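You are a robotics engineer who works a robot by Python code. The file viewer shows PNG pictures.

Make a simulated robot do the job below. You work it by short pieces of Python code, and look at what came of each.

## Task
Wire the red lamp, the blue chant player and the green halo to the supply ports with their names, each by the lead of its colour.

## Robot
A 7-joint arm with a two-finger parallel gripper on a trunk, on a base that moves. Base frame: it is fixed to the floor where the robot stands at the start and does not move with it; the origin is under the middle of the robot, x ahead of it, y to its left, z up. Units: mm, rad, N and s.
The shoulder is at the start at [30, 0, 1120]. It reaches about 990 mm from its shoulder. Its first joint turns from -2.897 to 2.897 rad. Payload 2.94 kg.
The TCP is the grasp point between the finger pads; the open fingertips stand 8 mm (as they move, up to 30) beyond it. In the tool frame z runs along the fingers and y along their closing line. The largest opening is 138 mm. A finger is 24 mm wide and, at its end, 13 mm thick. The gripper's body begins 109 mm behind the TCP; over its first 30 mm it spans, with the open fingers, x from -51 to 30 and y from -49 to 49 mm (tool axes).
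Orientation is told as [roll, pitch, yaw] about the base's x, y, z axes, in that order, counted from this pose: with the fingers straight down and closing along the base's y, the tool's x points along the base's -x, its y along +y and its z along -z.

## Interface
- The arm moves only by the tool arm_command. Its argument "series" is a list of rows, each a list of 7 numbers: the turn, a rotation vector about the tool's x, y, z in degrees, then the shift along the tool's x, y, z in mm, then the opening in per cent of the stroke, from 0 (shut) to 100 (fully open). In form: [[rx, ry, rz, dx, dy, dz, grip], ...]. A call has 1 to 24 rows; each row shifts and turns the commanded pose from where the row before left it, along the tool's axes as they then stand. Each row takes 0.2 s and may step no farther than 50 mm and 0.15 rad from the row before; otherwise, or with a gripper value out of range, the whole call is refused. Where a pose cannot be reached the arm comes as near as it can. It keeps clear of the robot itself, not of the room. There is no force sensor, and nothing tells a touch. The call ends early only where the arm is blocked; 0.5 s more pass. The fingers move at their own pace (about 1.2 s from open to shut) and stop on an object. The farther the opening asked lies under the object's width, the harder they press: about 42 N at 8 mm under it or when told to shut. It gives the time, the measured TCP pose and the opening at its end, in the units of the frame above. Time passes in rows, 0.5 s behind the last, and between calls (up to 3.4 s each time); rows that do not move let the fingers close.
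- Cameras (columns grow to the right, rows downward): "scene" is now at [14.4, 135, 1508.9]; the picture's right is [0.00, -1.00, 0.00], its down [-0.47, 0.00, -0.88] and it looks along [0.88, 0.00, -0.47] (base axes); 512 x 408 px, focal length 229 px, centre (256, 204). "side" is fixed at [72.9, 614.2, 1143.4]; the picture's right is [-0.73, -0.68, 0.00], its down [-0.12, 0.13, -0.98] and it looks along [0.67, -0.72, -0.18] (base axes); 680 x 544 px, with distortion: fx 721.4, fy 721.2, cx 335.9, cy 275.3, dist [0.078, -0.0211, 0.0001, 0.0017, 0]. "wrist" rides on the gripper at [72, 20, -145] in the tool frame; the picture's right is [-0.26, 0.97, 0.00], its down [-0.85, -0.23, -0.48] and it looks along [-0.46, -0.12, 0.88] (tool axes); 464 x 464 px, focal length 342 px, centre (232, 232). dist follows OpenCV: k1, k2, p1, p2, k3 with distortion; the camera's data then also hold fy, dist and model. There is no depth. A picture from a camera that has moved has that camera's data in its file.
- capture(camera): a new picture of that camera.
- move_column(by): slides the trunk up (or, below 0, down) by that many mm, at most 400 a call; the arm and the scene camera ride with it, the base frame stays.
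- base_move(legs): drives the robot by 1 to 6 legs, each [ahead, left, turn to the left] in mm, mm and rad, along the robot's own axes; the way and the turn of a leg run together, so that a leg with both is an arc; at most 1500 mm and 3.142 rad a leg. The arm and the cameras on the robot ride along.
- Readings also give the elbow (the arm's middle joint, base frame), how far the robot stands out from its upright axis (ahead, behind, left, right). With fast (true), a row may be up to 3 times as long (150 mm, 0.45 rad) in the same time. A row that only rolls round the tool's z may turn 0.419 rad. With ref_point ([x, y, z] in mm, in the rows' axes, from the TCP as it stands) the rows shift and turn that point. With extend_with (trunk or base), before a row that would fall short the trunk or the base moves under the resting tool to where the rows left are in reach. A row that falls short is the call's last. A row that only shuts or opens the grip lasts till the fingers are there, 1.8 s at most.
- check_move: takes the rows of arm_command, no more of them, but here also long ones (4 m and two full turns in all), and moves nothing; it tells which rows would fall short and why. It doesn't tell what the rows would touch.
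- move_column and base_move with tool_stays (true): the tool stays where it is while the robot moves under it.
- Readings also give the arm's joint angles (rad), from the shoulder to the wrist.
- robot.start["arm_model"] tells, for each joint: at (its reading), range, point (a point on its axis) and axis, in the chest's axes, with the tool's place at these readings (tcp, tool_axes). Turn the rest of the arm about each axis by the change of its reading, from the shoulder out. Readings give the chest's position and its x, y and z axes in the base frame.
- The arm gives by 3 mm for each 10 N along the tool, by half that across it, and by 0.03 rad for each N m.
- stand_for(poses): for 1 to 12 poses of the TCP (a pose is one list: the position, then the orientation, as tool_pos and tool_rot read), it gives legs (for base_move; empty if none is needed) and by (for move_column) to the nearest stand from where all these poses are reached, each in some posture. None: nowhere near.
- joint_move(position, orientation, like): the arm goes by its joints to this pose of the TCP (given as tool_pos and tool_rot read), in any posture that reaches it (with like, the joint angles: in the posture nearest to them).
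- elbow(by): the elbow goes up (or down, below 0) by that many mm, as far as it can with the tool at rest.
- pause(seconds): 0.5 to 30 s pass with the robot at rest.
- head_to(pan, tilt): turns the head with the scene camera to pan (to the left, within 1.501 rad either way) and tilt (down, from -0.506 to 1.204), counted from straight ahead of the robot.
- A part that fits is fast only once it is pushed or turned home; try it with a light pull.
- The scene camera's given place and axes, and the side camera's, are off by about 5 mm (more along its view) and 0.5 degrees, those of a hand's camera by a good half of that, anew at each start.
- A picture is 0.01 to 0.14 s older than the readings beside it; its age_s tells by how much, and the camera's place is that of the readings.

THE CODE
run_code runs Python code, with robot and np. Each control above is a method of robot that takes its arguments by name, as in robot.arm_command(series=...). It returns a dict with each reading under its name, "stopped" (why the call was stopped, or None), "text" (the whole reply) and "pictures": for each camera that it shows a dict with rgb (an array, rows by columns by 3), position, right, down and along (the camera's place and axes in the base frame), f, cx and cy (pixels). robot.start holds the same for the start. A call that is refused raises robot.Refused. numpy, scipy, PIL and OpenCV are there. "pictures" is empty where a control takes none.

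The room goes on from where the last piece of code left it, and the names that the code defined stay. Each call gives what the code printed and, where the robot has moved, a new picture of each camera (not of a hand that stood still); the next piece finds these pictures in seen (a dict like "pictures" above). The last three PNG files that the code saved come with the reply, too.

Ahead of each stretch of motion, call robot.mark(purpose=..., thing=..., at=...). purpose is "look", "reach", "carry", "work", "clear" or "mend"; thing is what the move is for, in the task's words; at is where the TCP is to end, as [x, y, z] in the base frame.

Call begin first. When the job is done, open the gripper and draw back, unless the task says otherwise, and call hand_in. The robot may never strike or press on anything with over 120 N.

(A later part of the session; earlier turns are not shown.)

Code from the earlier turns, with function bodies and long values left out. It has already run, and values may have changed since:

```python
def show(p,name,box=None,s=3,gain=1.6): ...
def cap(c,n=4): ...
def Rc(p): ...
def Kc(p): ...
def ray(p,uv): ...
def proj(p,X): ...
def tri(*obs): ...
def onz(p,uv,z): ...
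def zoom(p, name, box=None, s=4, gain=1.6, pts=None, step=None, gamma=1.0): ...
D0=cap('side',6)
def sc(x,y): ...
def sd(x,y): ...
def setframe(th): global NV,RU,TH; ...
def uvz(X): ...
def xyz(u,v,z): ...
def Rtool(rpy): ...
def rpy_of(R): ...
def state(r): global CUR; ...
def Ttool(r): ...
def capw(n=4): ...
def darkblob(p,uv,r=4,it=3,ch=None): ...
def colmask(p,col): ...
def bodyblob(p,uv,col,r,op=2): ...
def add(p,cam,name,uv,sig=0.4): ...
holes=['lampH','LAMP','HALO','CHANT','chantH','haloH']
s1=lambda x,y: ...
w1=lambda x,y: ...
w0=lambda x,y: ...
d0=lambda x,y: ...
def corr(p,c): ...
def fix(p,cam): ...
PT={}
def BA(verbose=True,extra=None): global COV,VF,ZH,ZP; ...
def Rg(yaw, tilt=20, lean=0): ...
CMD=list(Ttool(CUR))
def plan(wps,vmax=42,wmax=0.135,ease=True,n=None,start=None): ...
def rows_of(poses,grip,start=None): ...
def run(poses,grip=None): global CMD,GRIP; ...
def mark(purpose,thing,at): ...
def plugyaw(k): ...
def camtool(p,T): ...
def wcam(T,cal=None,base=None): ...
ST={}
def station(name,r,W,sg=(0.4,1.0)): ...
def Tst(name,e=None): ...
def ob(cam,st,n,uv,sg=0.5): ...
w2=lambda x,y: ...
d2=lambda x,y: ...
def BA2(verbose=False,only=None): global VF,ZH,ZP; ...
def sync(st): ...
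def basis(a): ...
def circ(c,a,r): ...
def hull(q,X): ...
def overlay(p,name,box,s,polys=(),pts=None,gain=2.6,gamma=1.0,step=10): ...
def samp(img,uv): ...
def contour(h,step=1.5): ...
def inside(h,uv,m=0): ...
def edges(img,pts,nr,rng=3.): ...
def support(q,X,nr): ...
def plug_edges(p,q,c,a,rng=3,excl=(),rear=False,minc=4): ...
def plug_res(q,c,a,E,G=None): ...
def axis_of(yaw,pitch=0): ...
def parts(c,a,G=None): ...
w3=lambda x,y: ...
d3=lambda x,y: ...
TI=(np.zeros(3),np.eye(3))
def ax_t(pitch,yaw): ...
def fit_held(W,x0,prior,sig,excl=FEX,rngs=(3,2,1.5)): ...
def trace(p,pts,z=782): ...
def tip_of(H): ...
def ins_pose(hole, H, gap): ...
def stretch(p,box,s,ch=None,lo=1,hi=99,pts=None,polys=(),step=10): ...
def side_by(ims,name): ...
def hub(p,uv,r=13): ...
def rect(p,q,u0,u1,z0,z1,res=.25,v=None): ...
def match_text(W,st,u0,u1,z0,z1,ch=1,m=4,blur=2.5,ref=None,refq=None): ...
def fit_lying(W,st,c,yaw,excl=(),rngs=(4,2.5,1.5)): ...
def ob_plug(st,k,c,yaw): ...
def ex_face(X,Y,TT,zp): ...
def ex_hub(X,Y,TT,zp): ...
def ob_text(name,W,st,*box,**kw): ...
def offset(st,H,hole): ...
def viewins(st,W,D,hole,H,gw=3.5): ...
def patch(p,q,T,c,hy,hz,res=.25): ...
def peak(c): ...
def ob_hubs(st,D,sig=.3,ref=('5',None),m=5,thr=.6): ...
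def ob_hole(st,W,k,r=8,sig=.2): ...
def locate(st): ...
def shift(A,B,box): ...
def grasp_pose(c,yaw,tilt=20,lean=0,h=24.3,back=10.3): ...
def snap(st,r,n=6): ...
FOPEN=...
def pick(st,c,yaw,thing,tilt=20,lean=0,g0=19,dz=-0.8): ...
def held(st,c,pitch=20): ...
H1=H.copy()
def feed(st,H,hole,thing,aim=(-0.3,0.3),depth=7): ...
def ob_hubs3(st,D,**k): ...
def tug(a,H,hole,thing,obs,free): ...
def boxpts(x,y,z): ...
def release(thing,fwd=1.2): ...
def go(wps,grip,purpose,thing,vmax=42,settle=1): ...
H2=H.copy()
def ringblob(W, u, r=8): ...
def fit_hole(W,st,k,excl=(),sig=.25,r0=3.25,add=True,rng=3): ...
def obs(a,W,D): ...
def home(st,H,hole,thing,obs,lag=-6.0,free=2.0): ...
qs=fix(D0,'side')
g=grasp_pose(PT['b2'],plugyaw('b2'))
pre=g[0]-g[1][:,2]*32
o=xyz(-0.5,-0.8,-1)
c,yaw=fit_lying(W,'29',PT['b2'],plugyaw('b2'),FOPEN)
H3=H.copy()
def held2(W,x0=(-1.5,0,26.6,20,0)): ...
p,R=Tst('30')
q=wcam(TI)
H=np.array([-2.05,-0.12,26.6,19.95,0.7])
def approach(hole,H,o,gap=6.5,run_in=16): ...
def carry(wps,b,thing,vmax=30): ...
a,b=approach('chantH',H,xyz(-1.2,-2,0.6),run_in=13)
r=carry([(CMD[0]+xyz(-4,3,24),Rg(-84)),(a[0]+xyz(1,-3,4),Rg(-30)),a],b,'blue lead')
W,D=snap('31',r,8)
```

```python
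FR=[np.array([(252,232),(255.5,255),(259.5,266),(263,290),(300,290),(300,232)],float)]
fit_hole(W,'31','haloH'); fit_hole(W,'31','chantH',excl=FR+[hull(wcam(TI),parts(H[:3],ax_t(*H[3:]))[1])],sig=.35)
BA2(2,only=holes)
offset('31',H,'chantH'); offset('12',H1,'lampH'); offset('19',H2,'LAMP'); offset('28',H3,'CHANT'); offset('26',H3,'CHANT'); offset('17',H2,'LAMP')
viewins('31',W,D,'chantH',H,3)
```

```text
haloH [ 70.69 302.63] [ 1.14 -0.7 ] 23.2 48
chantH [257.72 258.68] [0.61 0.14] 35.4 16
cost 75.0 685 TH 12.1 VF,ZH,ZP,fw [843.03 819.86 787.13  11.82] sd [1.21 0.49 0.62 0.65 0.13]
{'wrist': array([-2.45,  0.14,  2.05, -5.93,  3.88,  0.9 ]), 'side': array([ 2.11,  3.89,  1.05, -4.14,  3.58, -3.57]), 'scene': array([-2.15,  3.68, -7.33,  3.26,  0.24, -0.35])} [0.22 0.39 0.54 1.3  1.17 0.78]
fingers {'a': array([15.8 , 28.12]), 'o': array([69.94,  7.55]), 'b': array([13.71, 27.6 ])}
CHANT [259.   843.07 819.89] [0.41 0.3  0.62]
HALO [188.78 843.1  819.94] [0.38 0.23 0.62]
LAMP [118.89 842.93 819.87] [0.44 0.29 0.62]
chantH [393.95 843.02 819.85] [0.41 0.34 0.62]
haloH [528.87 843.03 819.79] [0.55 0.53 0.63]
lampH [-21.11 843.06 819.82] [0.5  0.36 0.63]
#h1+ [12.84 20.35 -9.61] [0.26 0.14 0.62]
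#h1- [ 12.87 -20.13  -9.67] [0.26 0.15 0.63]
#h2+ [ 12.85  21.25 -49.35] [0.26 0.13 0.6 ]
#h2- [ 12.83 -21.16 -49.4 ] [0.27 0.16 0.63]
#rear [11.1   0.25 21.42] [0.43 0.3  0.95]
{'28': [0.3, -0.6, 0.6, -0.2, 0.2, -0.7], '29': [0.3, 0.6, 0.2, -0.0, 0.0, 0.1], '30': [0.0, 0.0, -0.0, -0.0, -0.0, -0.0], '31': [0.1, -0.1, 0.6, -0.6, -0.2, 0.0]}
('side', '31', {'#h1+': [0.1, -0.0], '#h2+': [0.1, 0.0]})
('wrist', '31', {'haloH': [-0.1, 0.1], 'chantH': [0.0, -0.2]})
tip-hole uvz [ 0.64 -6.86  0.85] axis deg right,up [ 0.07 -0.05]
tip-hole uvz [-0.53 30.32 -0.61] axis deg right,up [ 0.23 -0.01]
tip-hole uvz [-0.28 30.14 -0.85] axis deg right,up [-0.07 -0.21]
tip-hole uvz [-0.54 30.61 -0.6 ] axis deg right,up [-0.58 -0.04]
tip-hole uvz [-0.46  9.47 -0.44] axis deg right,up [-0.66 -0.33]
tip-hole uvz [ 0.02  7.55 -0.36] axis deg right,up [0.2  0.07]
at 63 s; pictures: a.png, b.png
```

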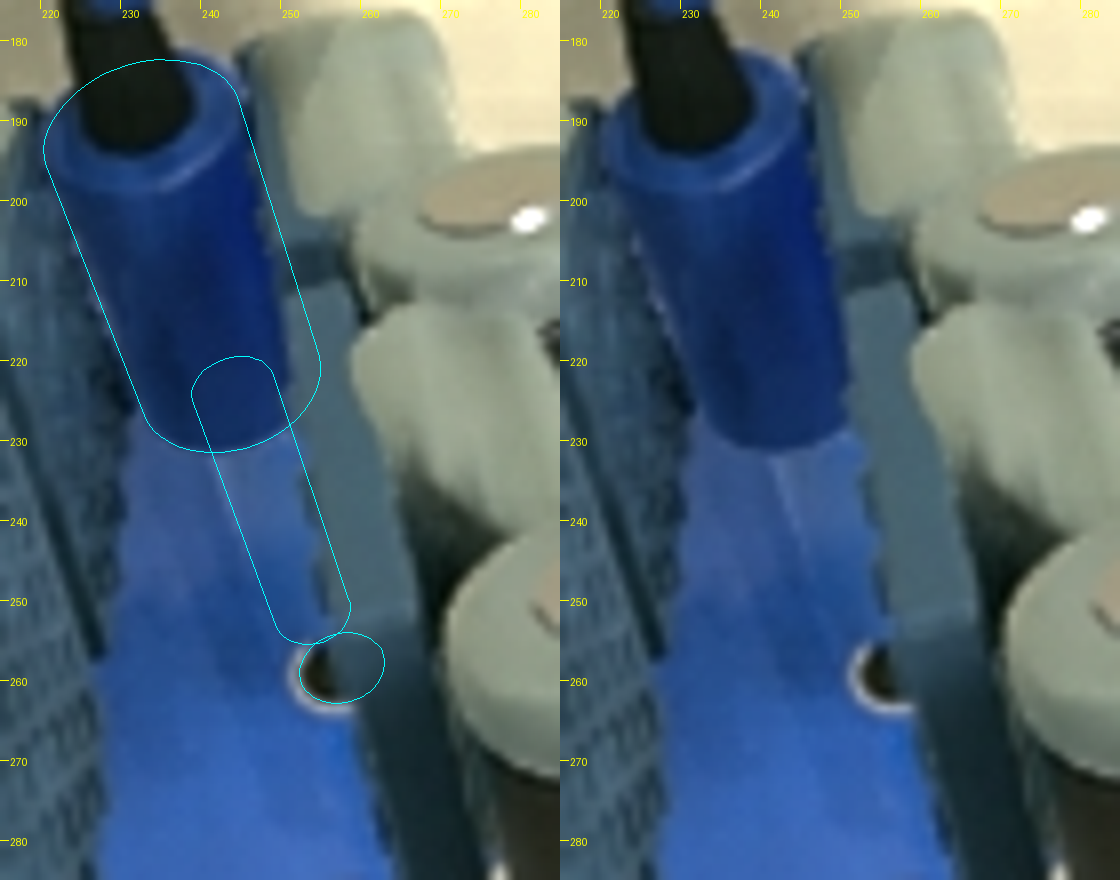

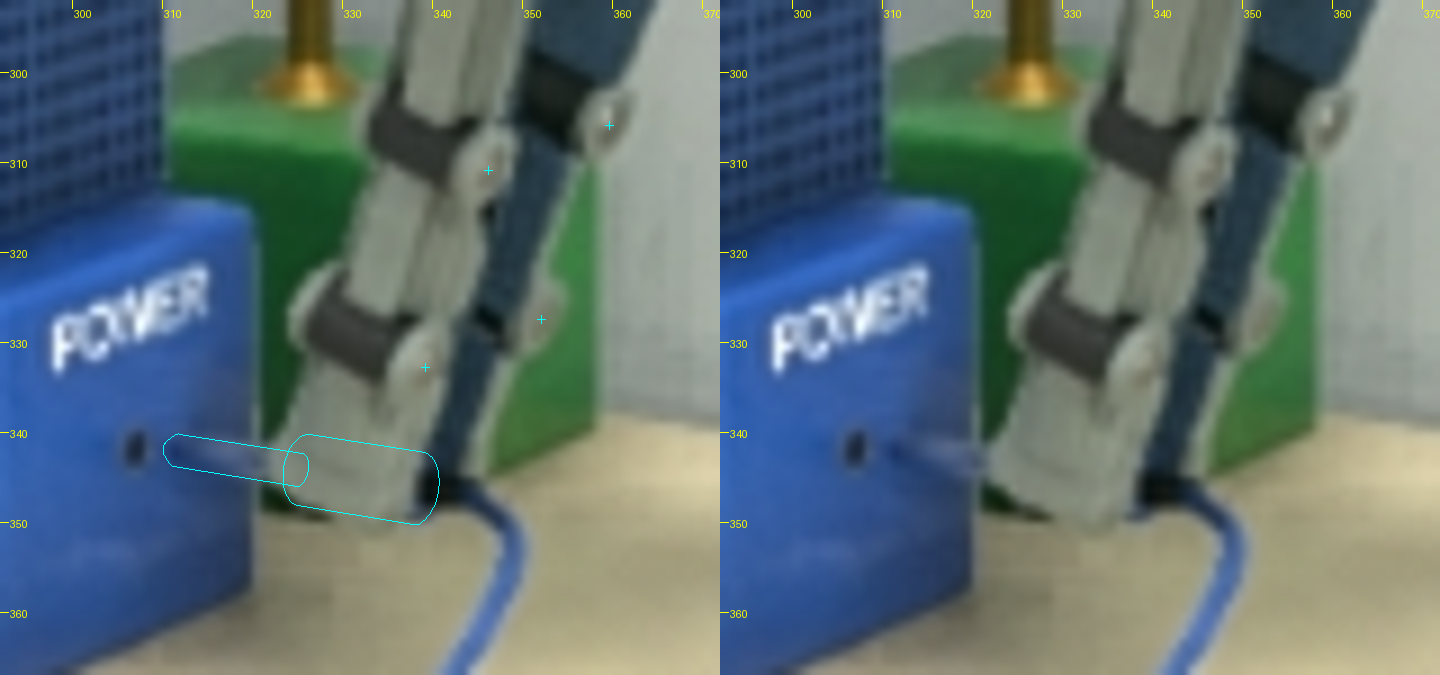

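```python
r=feed('31',H,'chantH','blue lead',aim=(0.05,0.05)); W,D=snap('32',r)
def obs(a,W,D): ob_hubs3(a,D); fit_hole(W,a,'haloH')
obs('32',W,D); locate('32'); offset('32',H,'chantH')
print('plug in grip',shift(ST['31']['W'],W,(221,177,246,202)))
viewins('32',W,D,'chantH',H,3)
```

```text
tip-hole uvz [ 0.64 -6.86  0.85] axis deg right,up [ 0.07 -0.05]
t 64.7 stopped None uvz [392.63 797.21 844.1 ] rpy deg [  0.23 -19.94  11.29] w 14.2 q [0.705, 0.878, 0.449, 1.595, -0.459, 0.435, -0.063] elbow [ 360.49  437.35 1330.4 ]
rows 6 meas-cmd uvz [0.42 1.45 0.48] rot mrad [ 3.65  0.93 -0.98]
32 cam in tool [  73.16   18.56 -144.76]
#h1+ 0.76 -0.07 0.14; #h2+ 0.76 0.39 -0.52; #h1- 0.11 3.23 -0.26; #h2- 0.59 0.08 -0.29; 
haloH [ 56.97 294.69] [ 0.11 -0.01] 23.2 48
located 32 [393.32 796.87 843.84] e [-0.02 -0.02  0.07  0.07  0.13 -0.13] cost 0.3 true-cmd [1.11 1.12 0.22]
tip-hole uvz [-0.3   6.78 -0.33] axis deg right,up [ 0.17 -0.01]
plug in grip [-0.03  0.02  0.99]
at 65 s; pictures: scene, wrist, side, a.png, b.png
```

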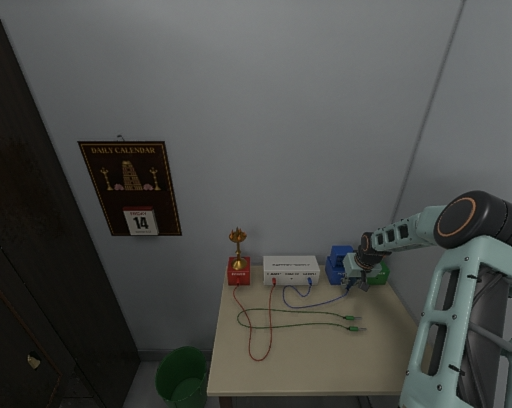

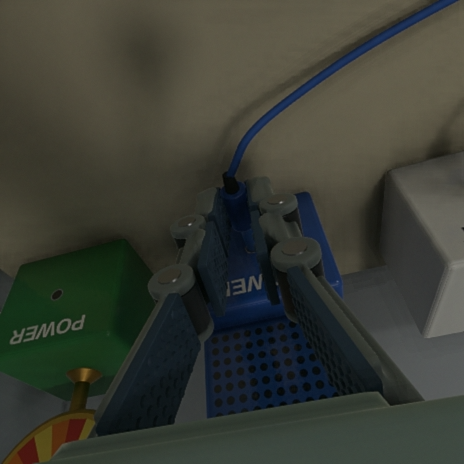

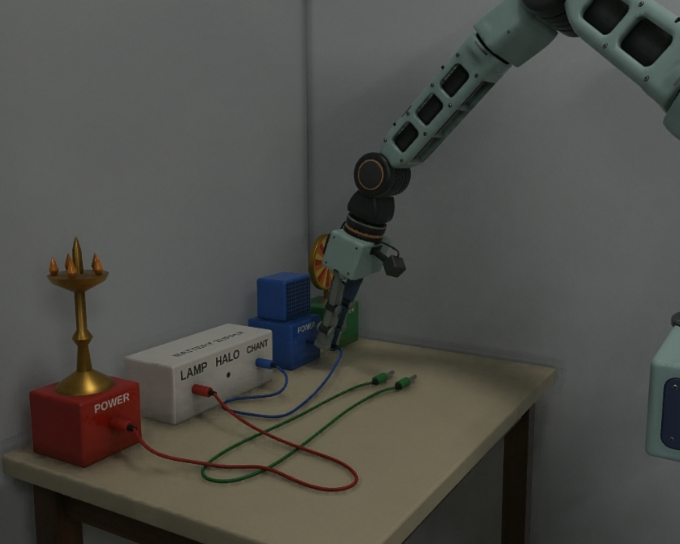

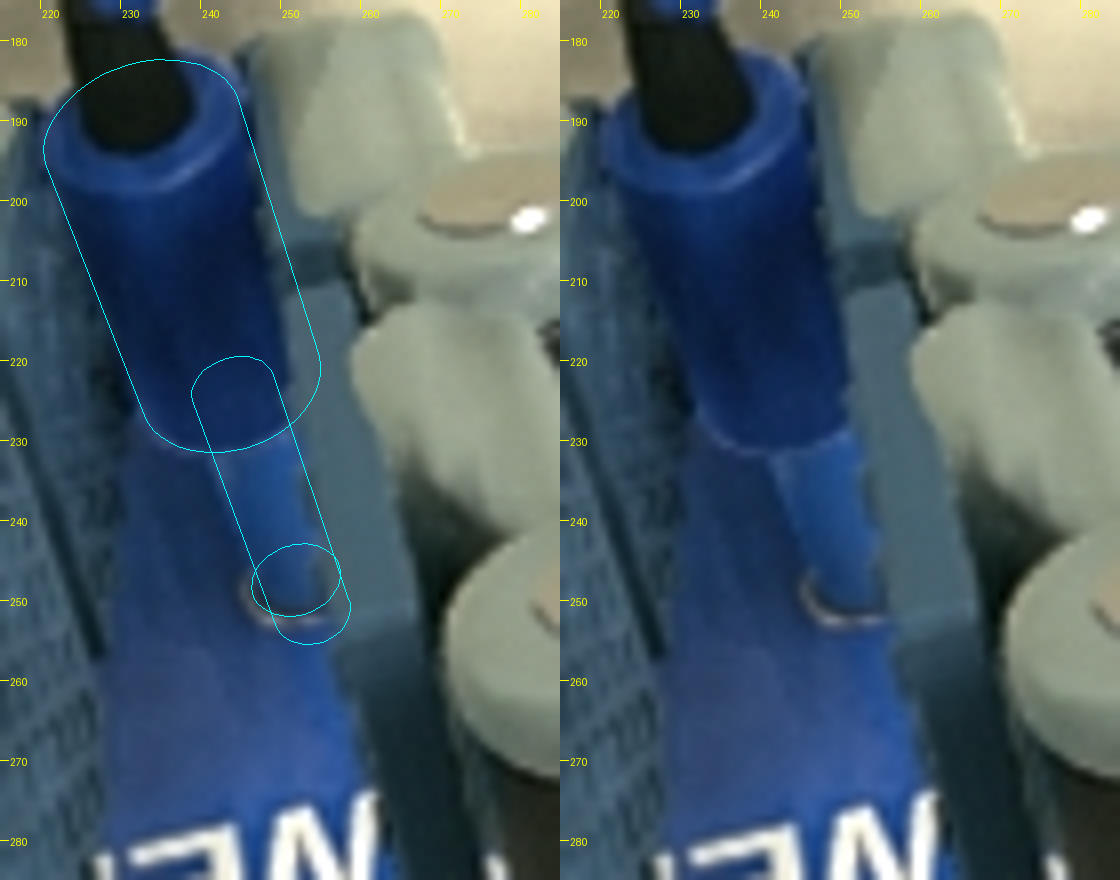

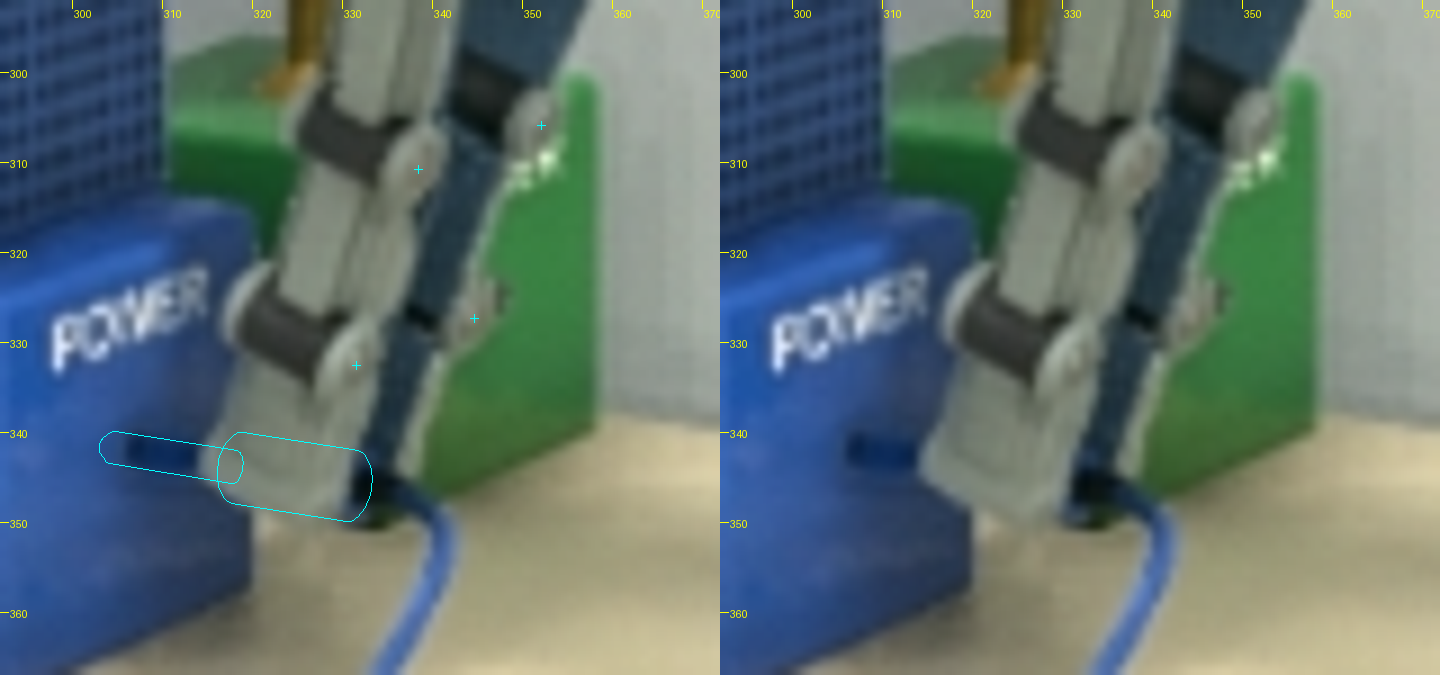

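```python
home('32',H,'chantH','blue lead',obs,lag=-6.9,free=1.4)
print('player',shift(D0,ST['33']['D'],(250,275,290,325)))
```

```text
tip-hole uvz [-0.3   6.78 -0.33] axis deg right,up [ 0.17 -0.01]
rem 23.120257734379912 over 8.016565907100274
t 66.3 stopped None uvz [393.43 821.89 844.3 ] rpy deg [  0.11 -19.14  11.29] w 14.2 q [0.667, 0.932, 0.449, 1.477, -0.45, 0.511, -0.072] elbow [ 360.07  452.58 1309.4 ]
rows 8 meas-cmd uvz [ 1.22 -5.    0.68] rot mrad [-0.95 14.29 -1.68]
33 cam in tool [  74.86   19.56 -145.76]
#h1+ 0.8 0.96 -0.59; #h2+ 0.73 1.12 -0.98; #h1- 0.0 -5.0 5.0; #h2- 0.55 0.26 -0.8; 
haloH [ 32.78 275.17] [-0.26 -0.2 ] 21.4 48
located 33 [393.17 820.71 844.43] e [ 0.03  0.25  0.29  0.27  0.26 -0.25] cost 0.7 true-cmd [ 0.97 -6.18  0.81]
tip-hole uvz [-0.49 30.26 -0.49] axis deg right,up [ 0.1  -0.83]
plug in grip [-0.22 -0.24  0.94]
back 9.184595404912043
t 67.1 stopped None uvz [393.31 820.89 844.1 ] rpy deg [  0.   -20.05  11.17] w 14.2 q [0.67, 0.92, 0.443, 1.504, -0.452, 0.478, -0.065] elbow [ 359.73  451.01 1314.  ]
rows 3 meas-cmd uvz [1.1  3.19 0.48] rot mrad [ 0.35 -1.77 -4.35]
34 cam in tool [  72.59   20.9  -145.83]
#h1+ 0.77 -0.58 0.65; #h2+ 0.76 -0.55 0.03; #h1- 0.0 5.0 0.5; #h2- 0.38 -0.92 -0.08; 
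haloH [ 32.98 275.39] [0.53 1.  ] 20.8 48
located 34 [392.67 820.22 844.06] e [-0.45 -0.12 -0.28  0.27  0.29 -0.54] cost 1.1 true-cmd [0.46 2.51 0.43]
tip-hole uvz [-0.79 30.16 -0.03] axis deg right,up [0.27 0.07]
plug in grip [ 0.01 -0.02  0.99]
player [-0.06 -0.02  1.  ]
at 67 s; pictures: scene, wrist, side
```

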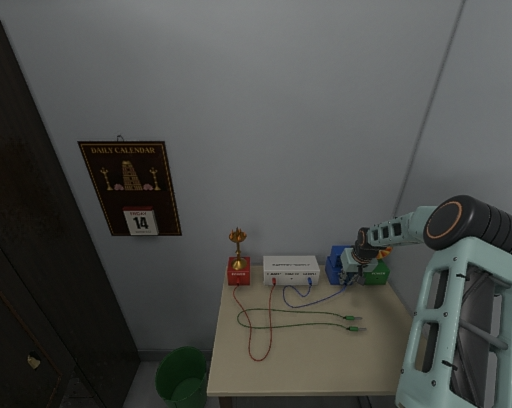

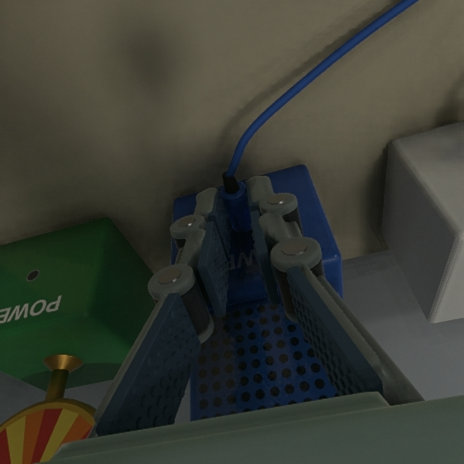

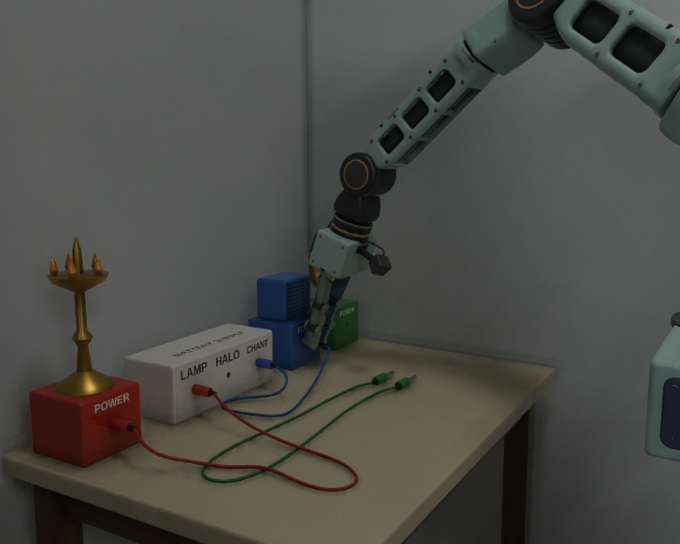

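```python
for k in ('g1','g2'):
    u=proj(qs,PT[k])[0].astype(int); print(k,shift(D0,ST['34']['D'],(u[0]-9,u[1]-7,u[0]+11,u[1]+7)))
release('blue lead')
g=grasp_pose(PT['g1'],plugyaw('g1')); pre=g[0]-g[1][:,2]*32; o=xyz(-1,-1,0)
r=go([(xyz(388,785,888),Rg(-14)),(pre-g[1][:,2]*26+xyz(6,8,0)+o,Rg(-80)),(pre+o,g[1])],19,'reach','green lead',settle=0)
W,D=snap('35',r)
c,yaw=fit_lying(W,'35',PT['g1'],plugyaw('g1'),FOPEN)
q=wcam(Tst('35')); overlay(W,'a.png',(130,80,330,280),5,[hull(q,X) for X in parts(c,axis_of(yaw))+parts(PT['g2'],axis_of(plugyaw('g2')))],gain=2.5)
overlay(D,'b.png',(160,220,420,420),4.5,gain=2)
```

```text
g1 [-0.12 -0.07  0.99]
g2 [ 0.02 -0.07  1.  ]
t 68.6 stopped None uvz [393.82 810.35 871.7 ] rpy deg [  0.06 -20.11  11.23] w 26.6 q [0.7, 0.857, 0.466, 1.546, -0.433, 0.501, -0.079] elbow [ 357.69  433.86 1330.9 ]
rows 4 meas-cmd uvz [ 1.73  1.68 -0.12] rot mrad [ 1.47 -2.57 -3.  ]
14 every row is in reach
t 71.8 stopped None uvz [350.26 695.43 841.9 ] rpy deg [ -0.11 -20.05 -80.04] w 26.6 q [-0.129, 0.778, -0.361, 1.775, -0.175, 0.593, 1.614] elbow [ 159.76  477.11 1354.6 ]
rows 14 meas-cmd uvz [1.53 2.33 0.4 ] rot mrad [-1.24  1.69 -0.32]
35 cam in tool [  73.11   17.83 -146.38]
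lying [371.77 694.51 787.13] -93.6 rms 0.37 98
at 72 s; pictures: scene, wrist, side, a.png, b.png
```

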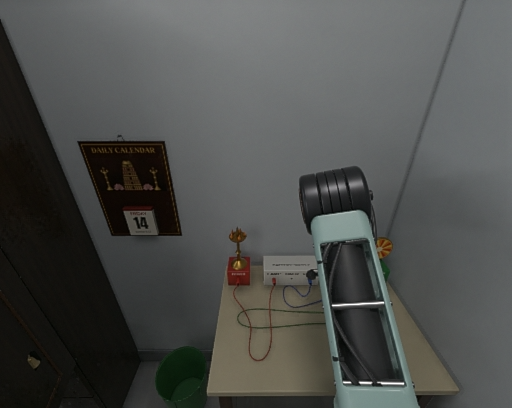

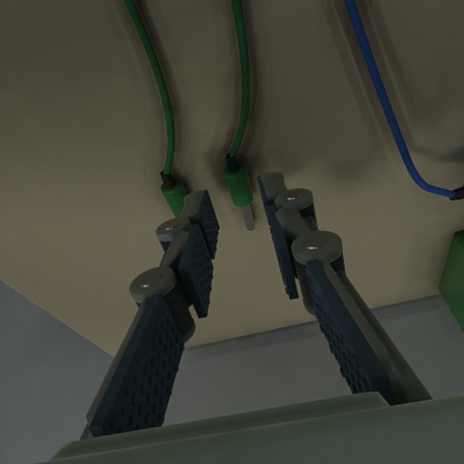

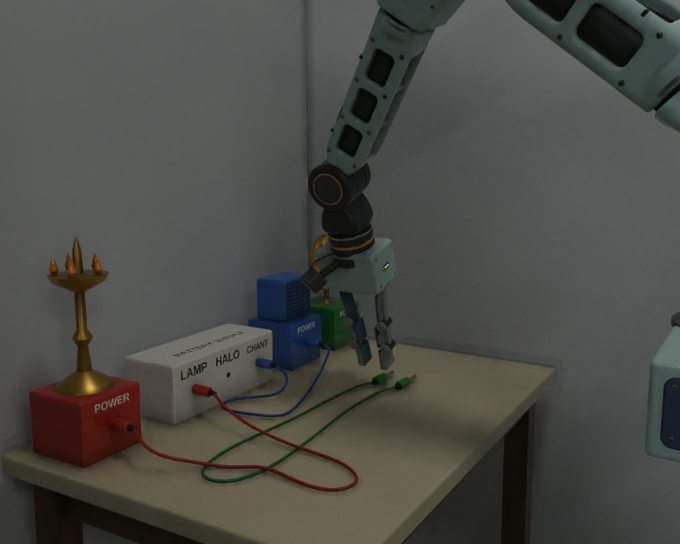

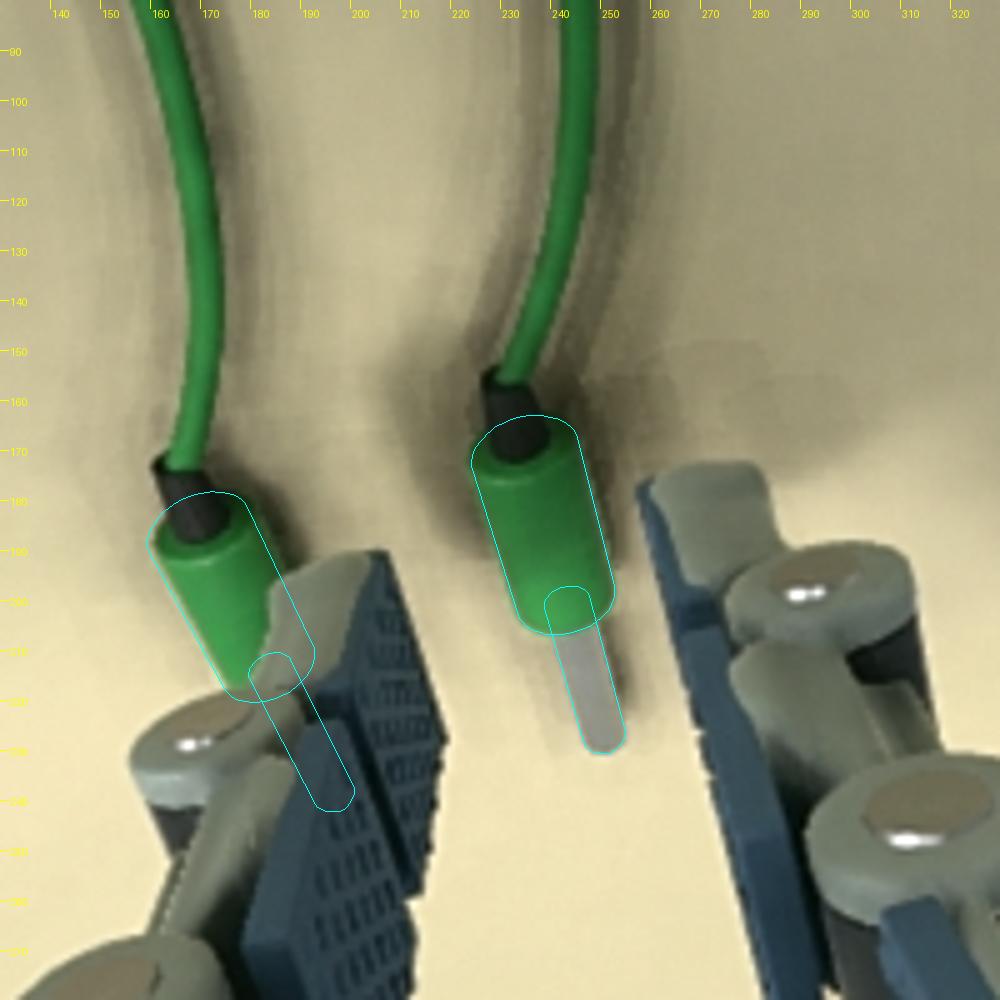

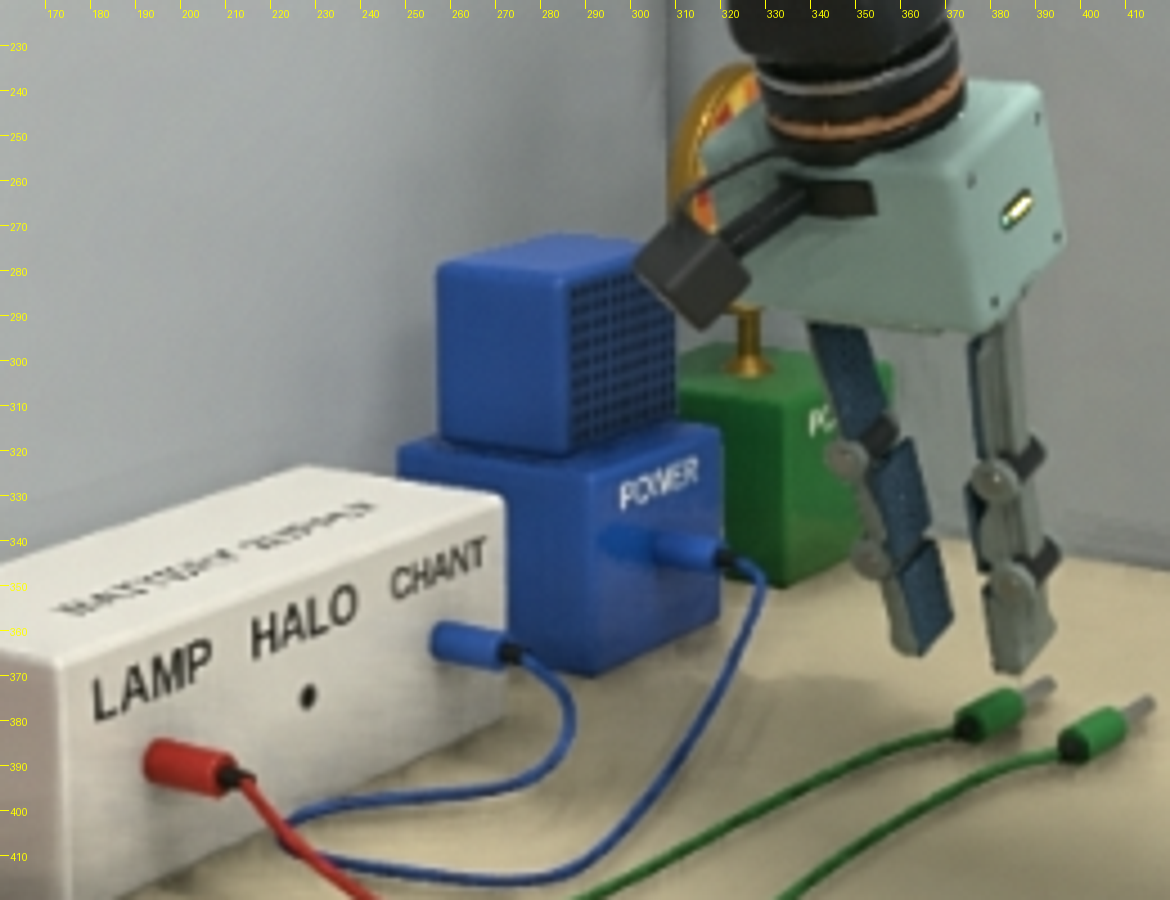

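```python
print(uvz(PT['g1']),uvz(Tst('35')[0]))
r=pick('35',c-NV*0.2,-92.8,'green lead',dz=-0.3); W,D=snap('36',r)
H4=H.copy()
p,R=Tst('36'); print('expected',R.T@(c-p)); H=held2(W)
q=wcam(TI); side_by([overlay(W,None,(205,160,285,280),7,[hull(q,X) for X in parts(H[:3],ax_t(*H[3:]))],gain=3),overlay(D,None,(345,330,415,400),10)],'a.png')
```

```text
[370.95 693.29 787.3 ] [349.69 694.59 842.33]
move [ 11.79   0.22 -31.2 ]
t 73.8 stopped None uvz [362.73 693.47 811.8 ] rpy deg [ -0.17 -20.17 -80.56] w 13.9 q [-0.099, 0.85, -0.356, 1.756, -0.162, 0.543, 1.611] elbow [ 163.6  495.  1334.1]
rows 7 meas-cmd uvz [2.21 0.16 1.5 ] rot mrad [-4.52  3.46  1.06]
36 cam in tool [  72.53   18.87 -144.63]
expected [-0.15  1.91 25.91]
held [-0.28 -0.35 26.57 19.89  0.47] tip [-39.71  -0.    40.84] n [24, 18] rms 0.37694121652563883
at 74 s; pictures: scene, wrist, side, a.png
```

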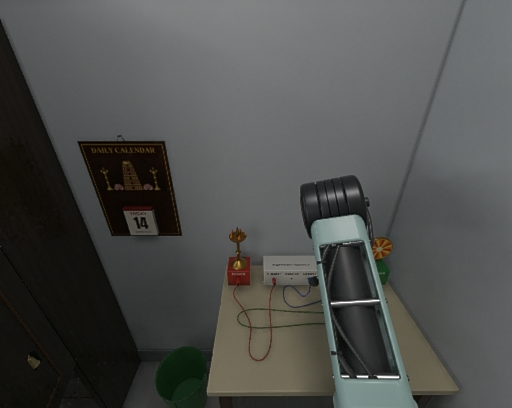

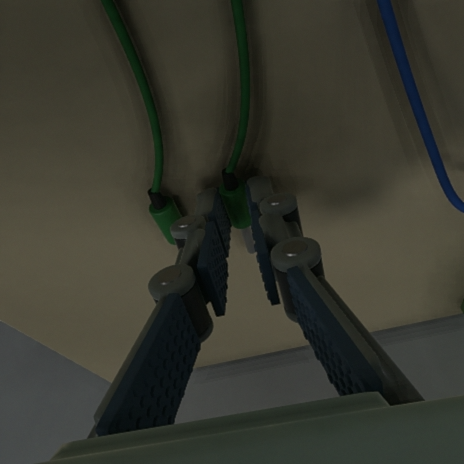

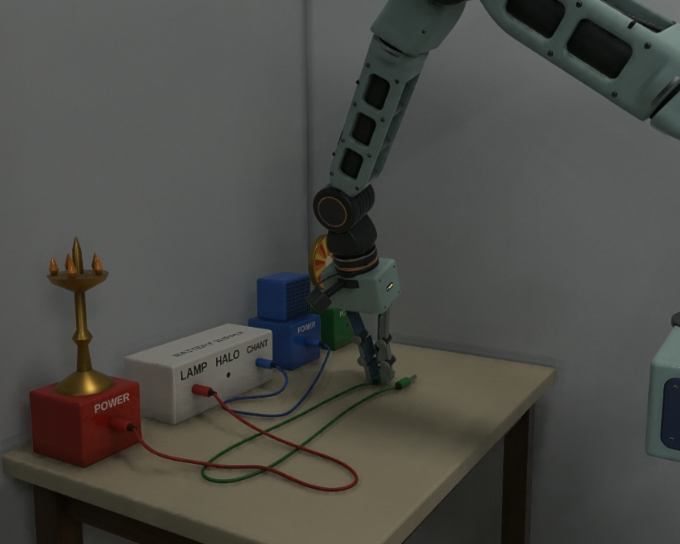

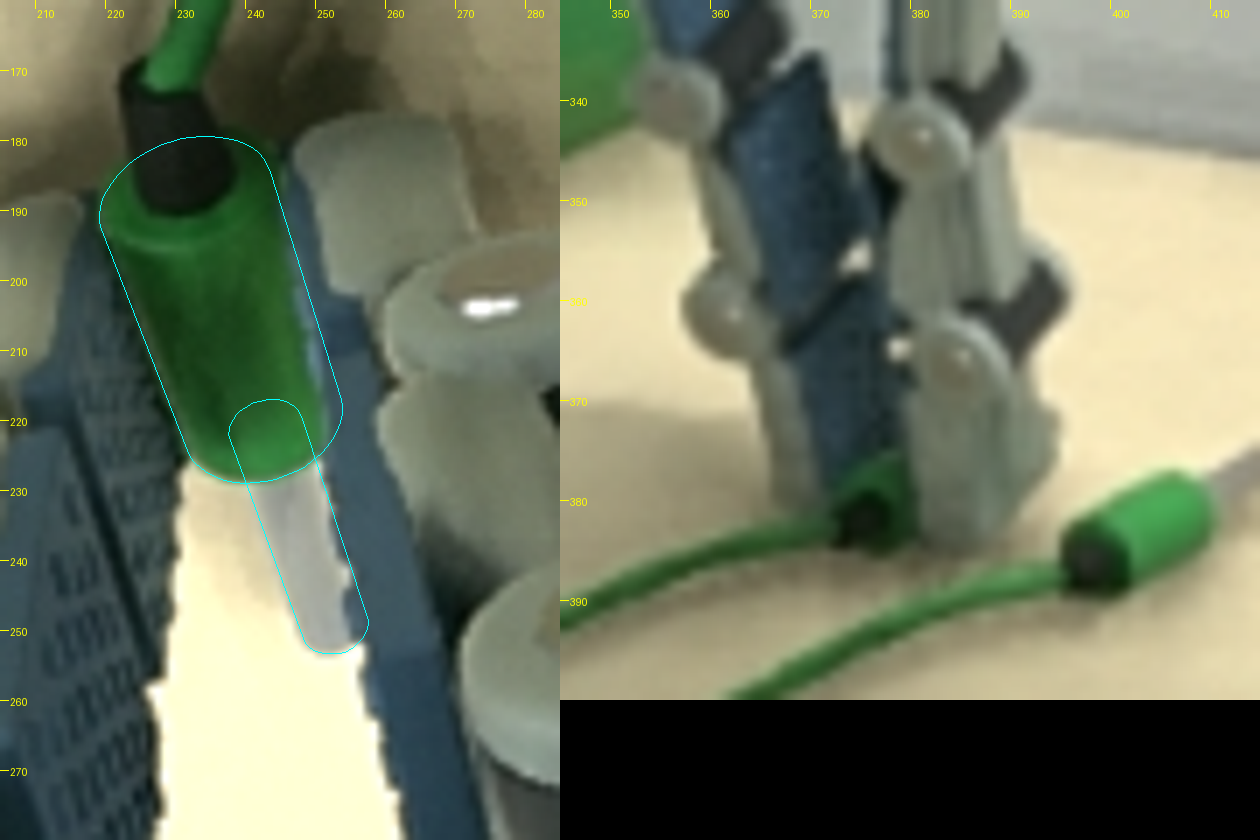

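```python
a,b=approach('HALO',H,xyz(-1.5,-1.8,-0.3),run_in=15); print(uvz(a[0]),uvz(b[0]))
r=carry([(CMD[0]+xyz(-10,3,42),CMD[1]),(xyz(265,718,885),Rg(-48)),(a[0]+xyz(4,-14,14),Rg(-5)),a],b,'green lead',vmax=32)
W,D=snap('37',r,8)
ob_hubs3('37',D); locate('37')
viewins('37',W,D,'HALO',H,2.2); offset('37',H,'HALO')
```

```text
[186.86 768.57 844.53] [186.86 783.57 844.53]
19 every row is in reach
t 77.9 stopped None uvz [189.15 784.48 844.  ] rpy deg [  0.23 -19.6   11.57] w 13.9 q [0.201, 0.737, 0.25, 1.817, -0.538, 0.298, 0.452] elbow [ 228.3  466.2 1362.6]
rows 19 meas-cmd uvz [ 2.29  0.91 -0.53] rot mrad [2.67 5.72 0.39]
37 cam in tool [  72.59   21.51 -143.9 ]
#h1+ 0.76 -0.23 0.02; #h2+ 0.86 -0.55 -0.11; #h1- 0.21 1.05 0.14; #h2- 0.48 0.52 -0.34; 
located 37 [188.47 784.39 843.42] e [-0.13 -0.17  0.1   0.05 -0.01  0.03] cost 0.2 true-cmd [ 1.61  0.83 -1.11]
tip-hole uvz [ 0.09 -7.62 -1.71] axis deg right,up [ 0.07 -0.34]
at 78 s; pictures: scene, wrist, side, a.png, b.png
```

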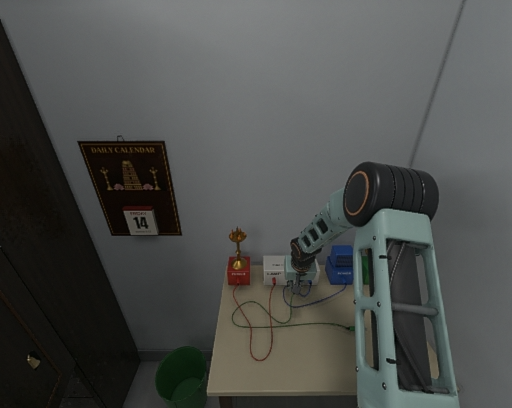

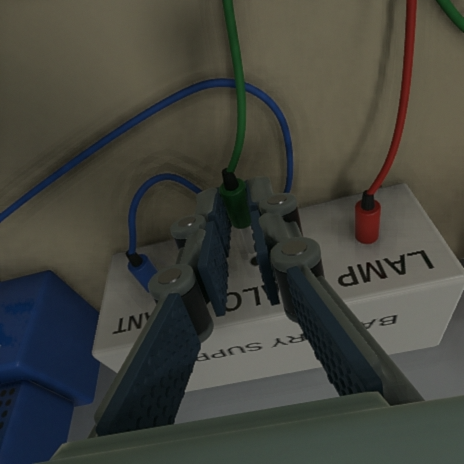

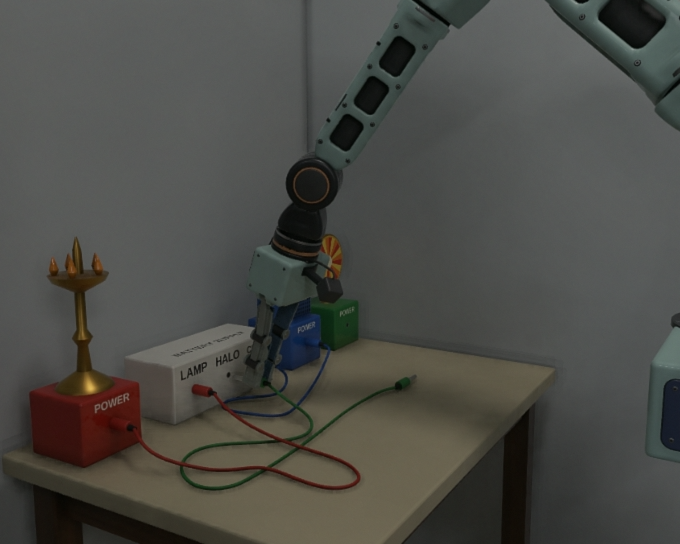

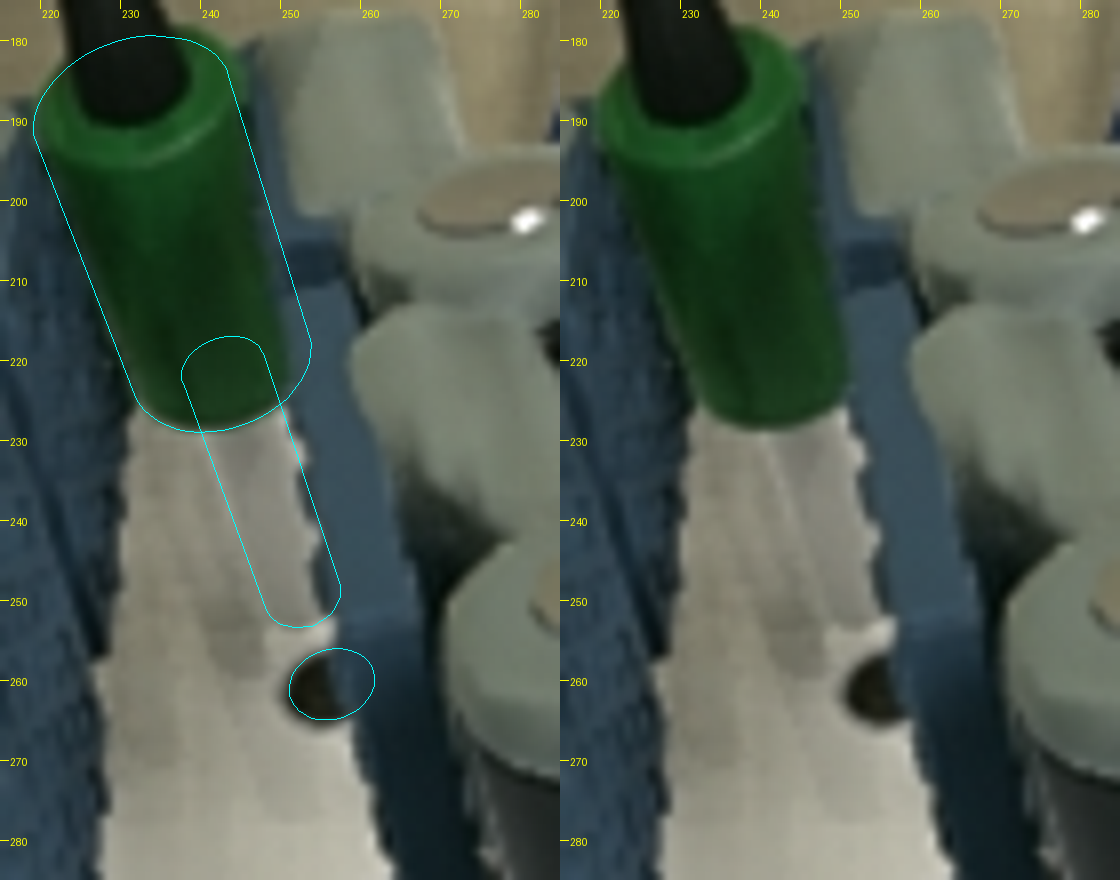

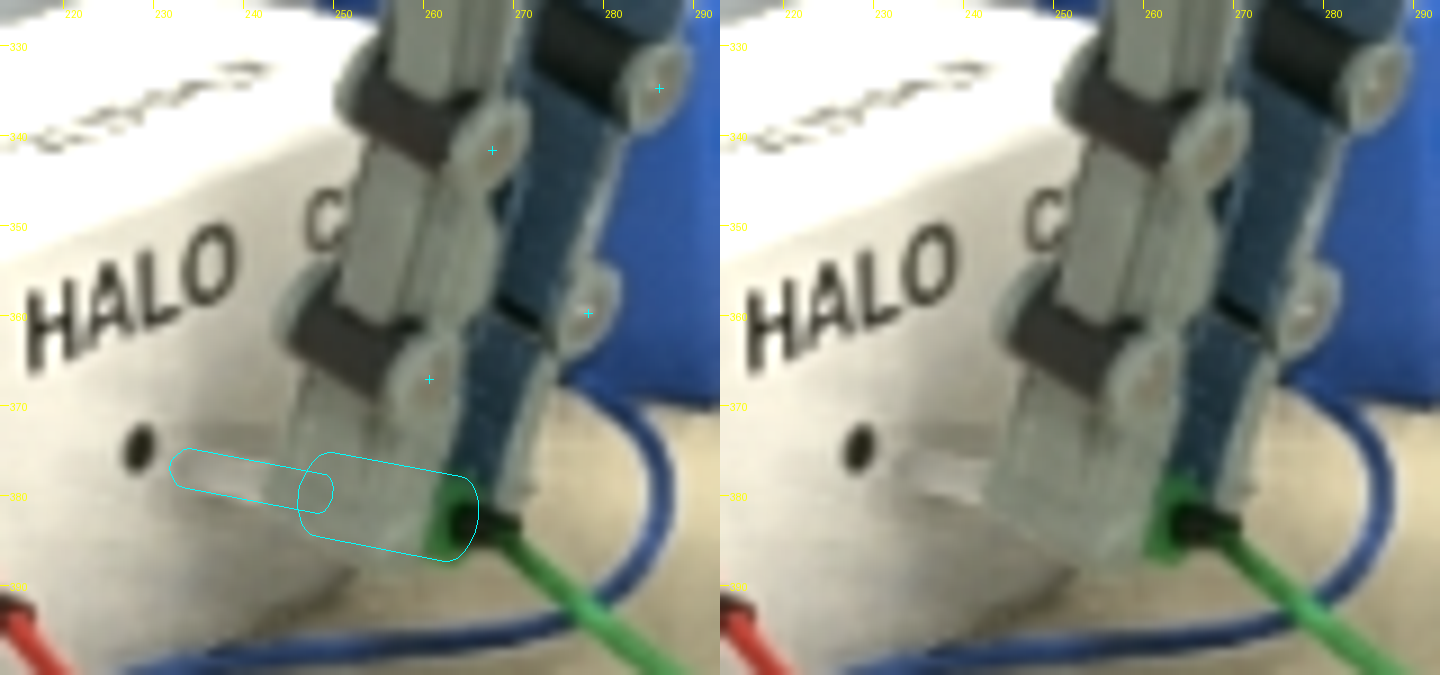

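```python
fit_hole(W,'37','HALO',excl=FR,sig=.3)
uA=uvz(PT['LAMP'])[0]
def ob_text2(name,W,st,*box):
    a,b,X=match_text(W,st,*box); ob('wrist',st,name,a,.4); PT[name]=X
ob_text2('tL37',W,'37',uA-28,uA+28,836,856); locate('37')
H=np.array([-0.5,-0.25,27.0,19.9,0.4])
e=uvz(offset('37',H,'HALO')); lat=xyz(-0.25-e[0],0,-0.35-e[2]); gap=-e[1]; c0=CMD[0].copy(); print(uvz(lat))
mark('work','green lead',Tst('37')[0]+lat+NV*(gap-0.5))
r=run([(c0+lat*a_+NV*s,CMD[1]) for a_,s in ((.7,.3*gap),(1,.65*gap),(1,gap-0.5))],0); W,D=snap('38',r)
ob_hubs3('38',D); ob_text2('tL38',W,'38',uA-28,uA+28,836,856); locate('38'); offset('38',H,'HALO')
viewins('38',W,D,'HALO',H,2.2)
```

```text
HALO [255.17 261.44] [-1.32  0.93] 44.2 24
match 0.9411963 -0.6844369471073151 -0.7238499764353037
located 37 [187.8  783.96 843.26] e [-0.69  0.39 -0.05 -0.08  0.43  0.45] cost 3.6 true-cmd [ 0.94  0.4  -1.27]
tip-hole uvz [-0.64 -7.72 -2.23] axis deg right,up [ 0.11 -0.38]
[0.39 0.   1.88]
t 78.9 stopped None uvz [190.26 791.6  844.7 ] rpy deg [  0.11 -19.6   11.57] w 13.9 q [0.208, 0.747, 0.258, 1.791, -0.534, 0.316, 0.44] elbow [ 230.46  468.19 1360.1 ]
rows 3 meas-cmd uvz [ 3.01  0.82 -1.71] rot mrad [ 0.83  5.34 -0.28]
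38 cam in tool [  72.31   21.38 -145.54]
#h1+ 0.85 -0.78 0.43; #h2+ 0.83 -0.46 0.32; #h1- 0.2 1.11 0.21; #h2- 0.45 0.46 -0.31; 
match 0.93877363 -0.6199817359447479 -0.8660943433642387
located 38 [189.12 790.92 844.66] e [-0.7   0.18 -0.2  -0.27  0.26  0.24] cost 1.2 true-cmd [ 1.87  0.14 -1.75]
tip-hole uvz [ 0.74 -0.74 -0.8 ] axis deg right,up [ 0.16 -0.34]
at 79 s; pictures: scene, wrist, side, a.png, b.png
```

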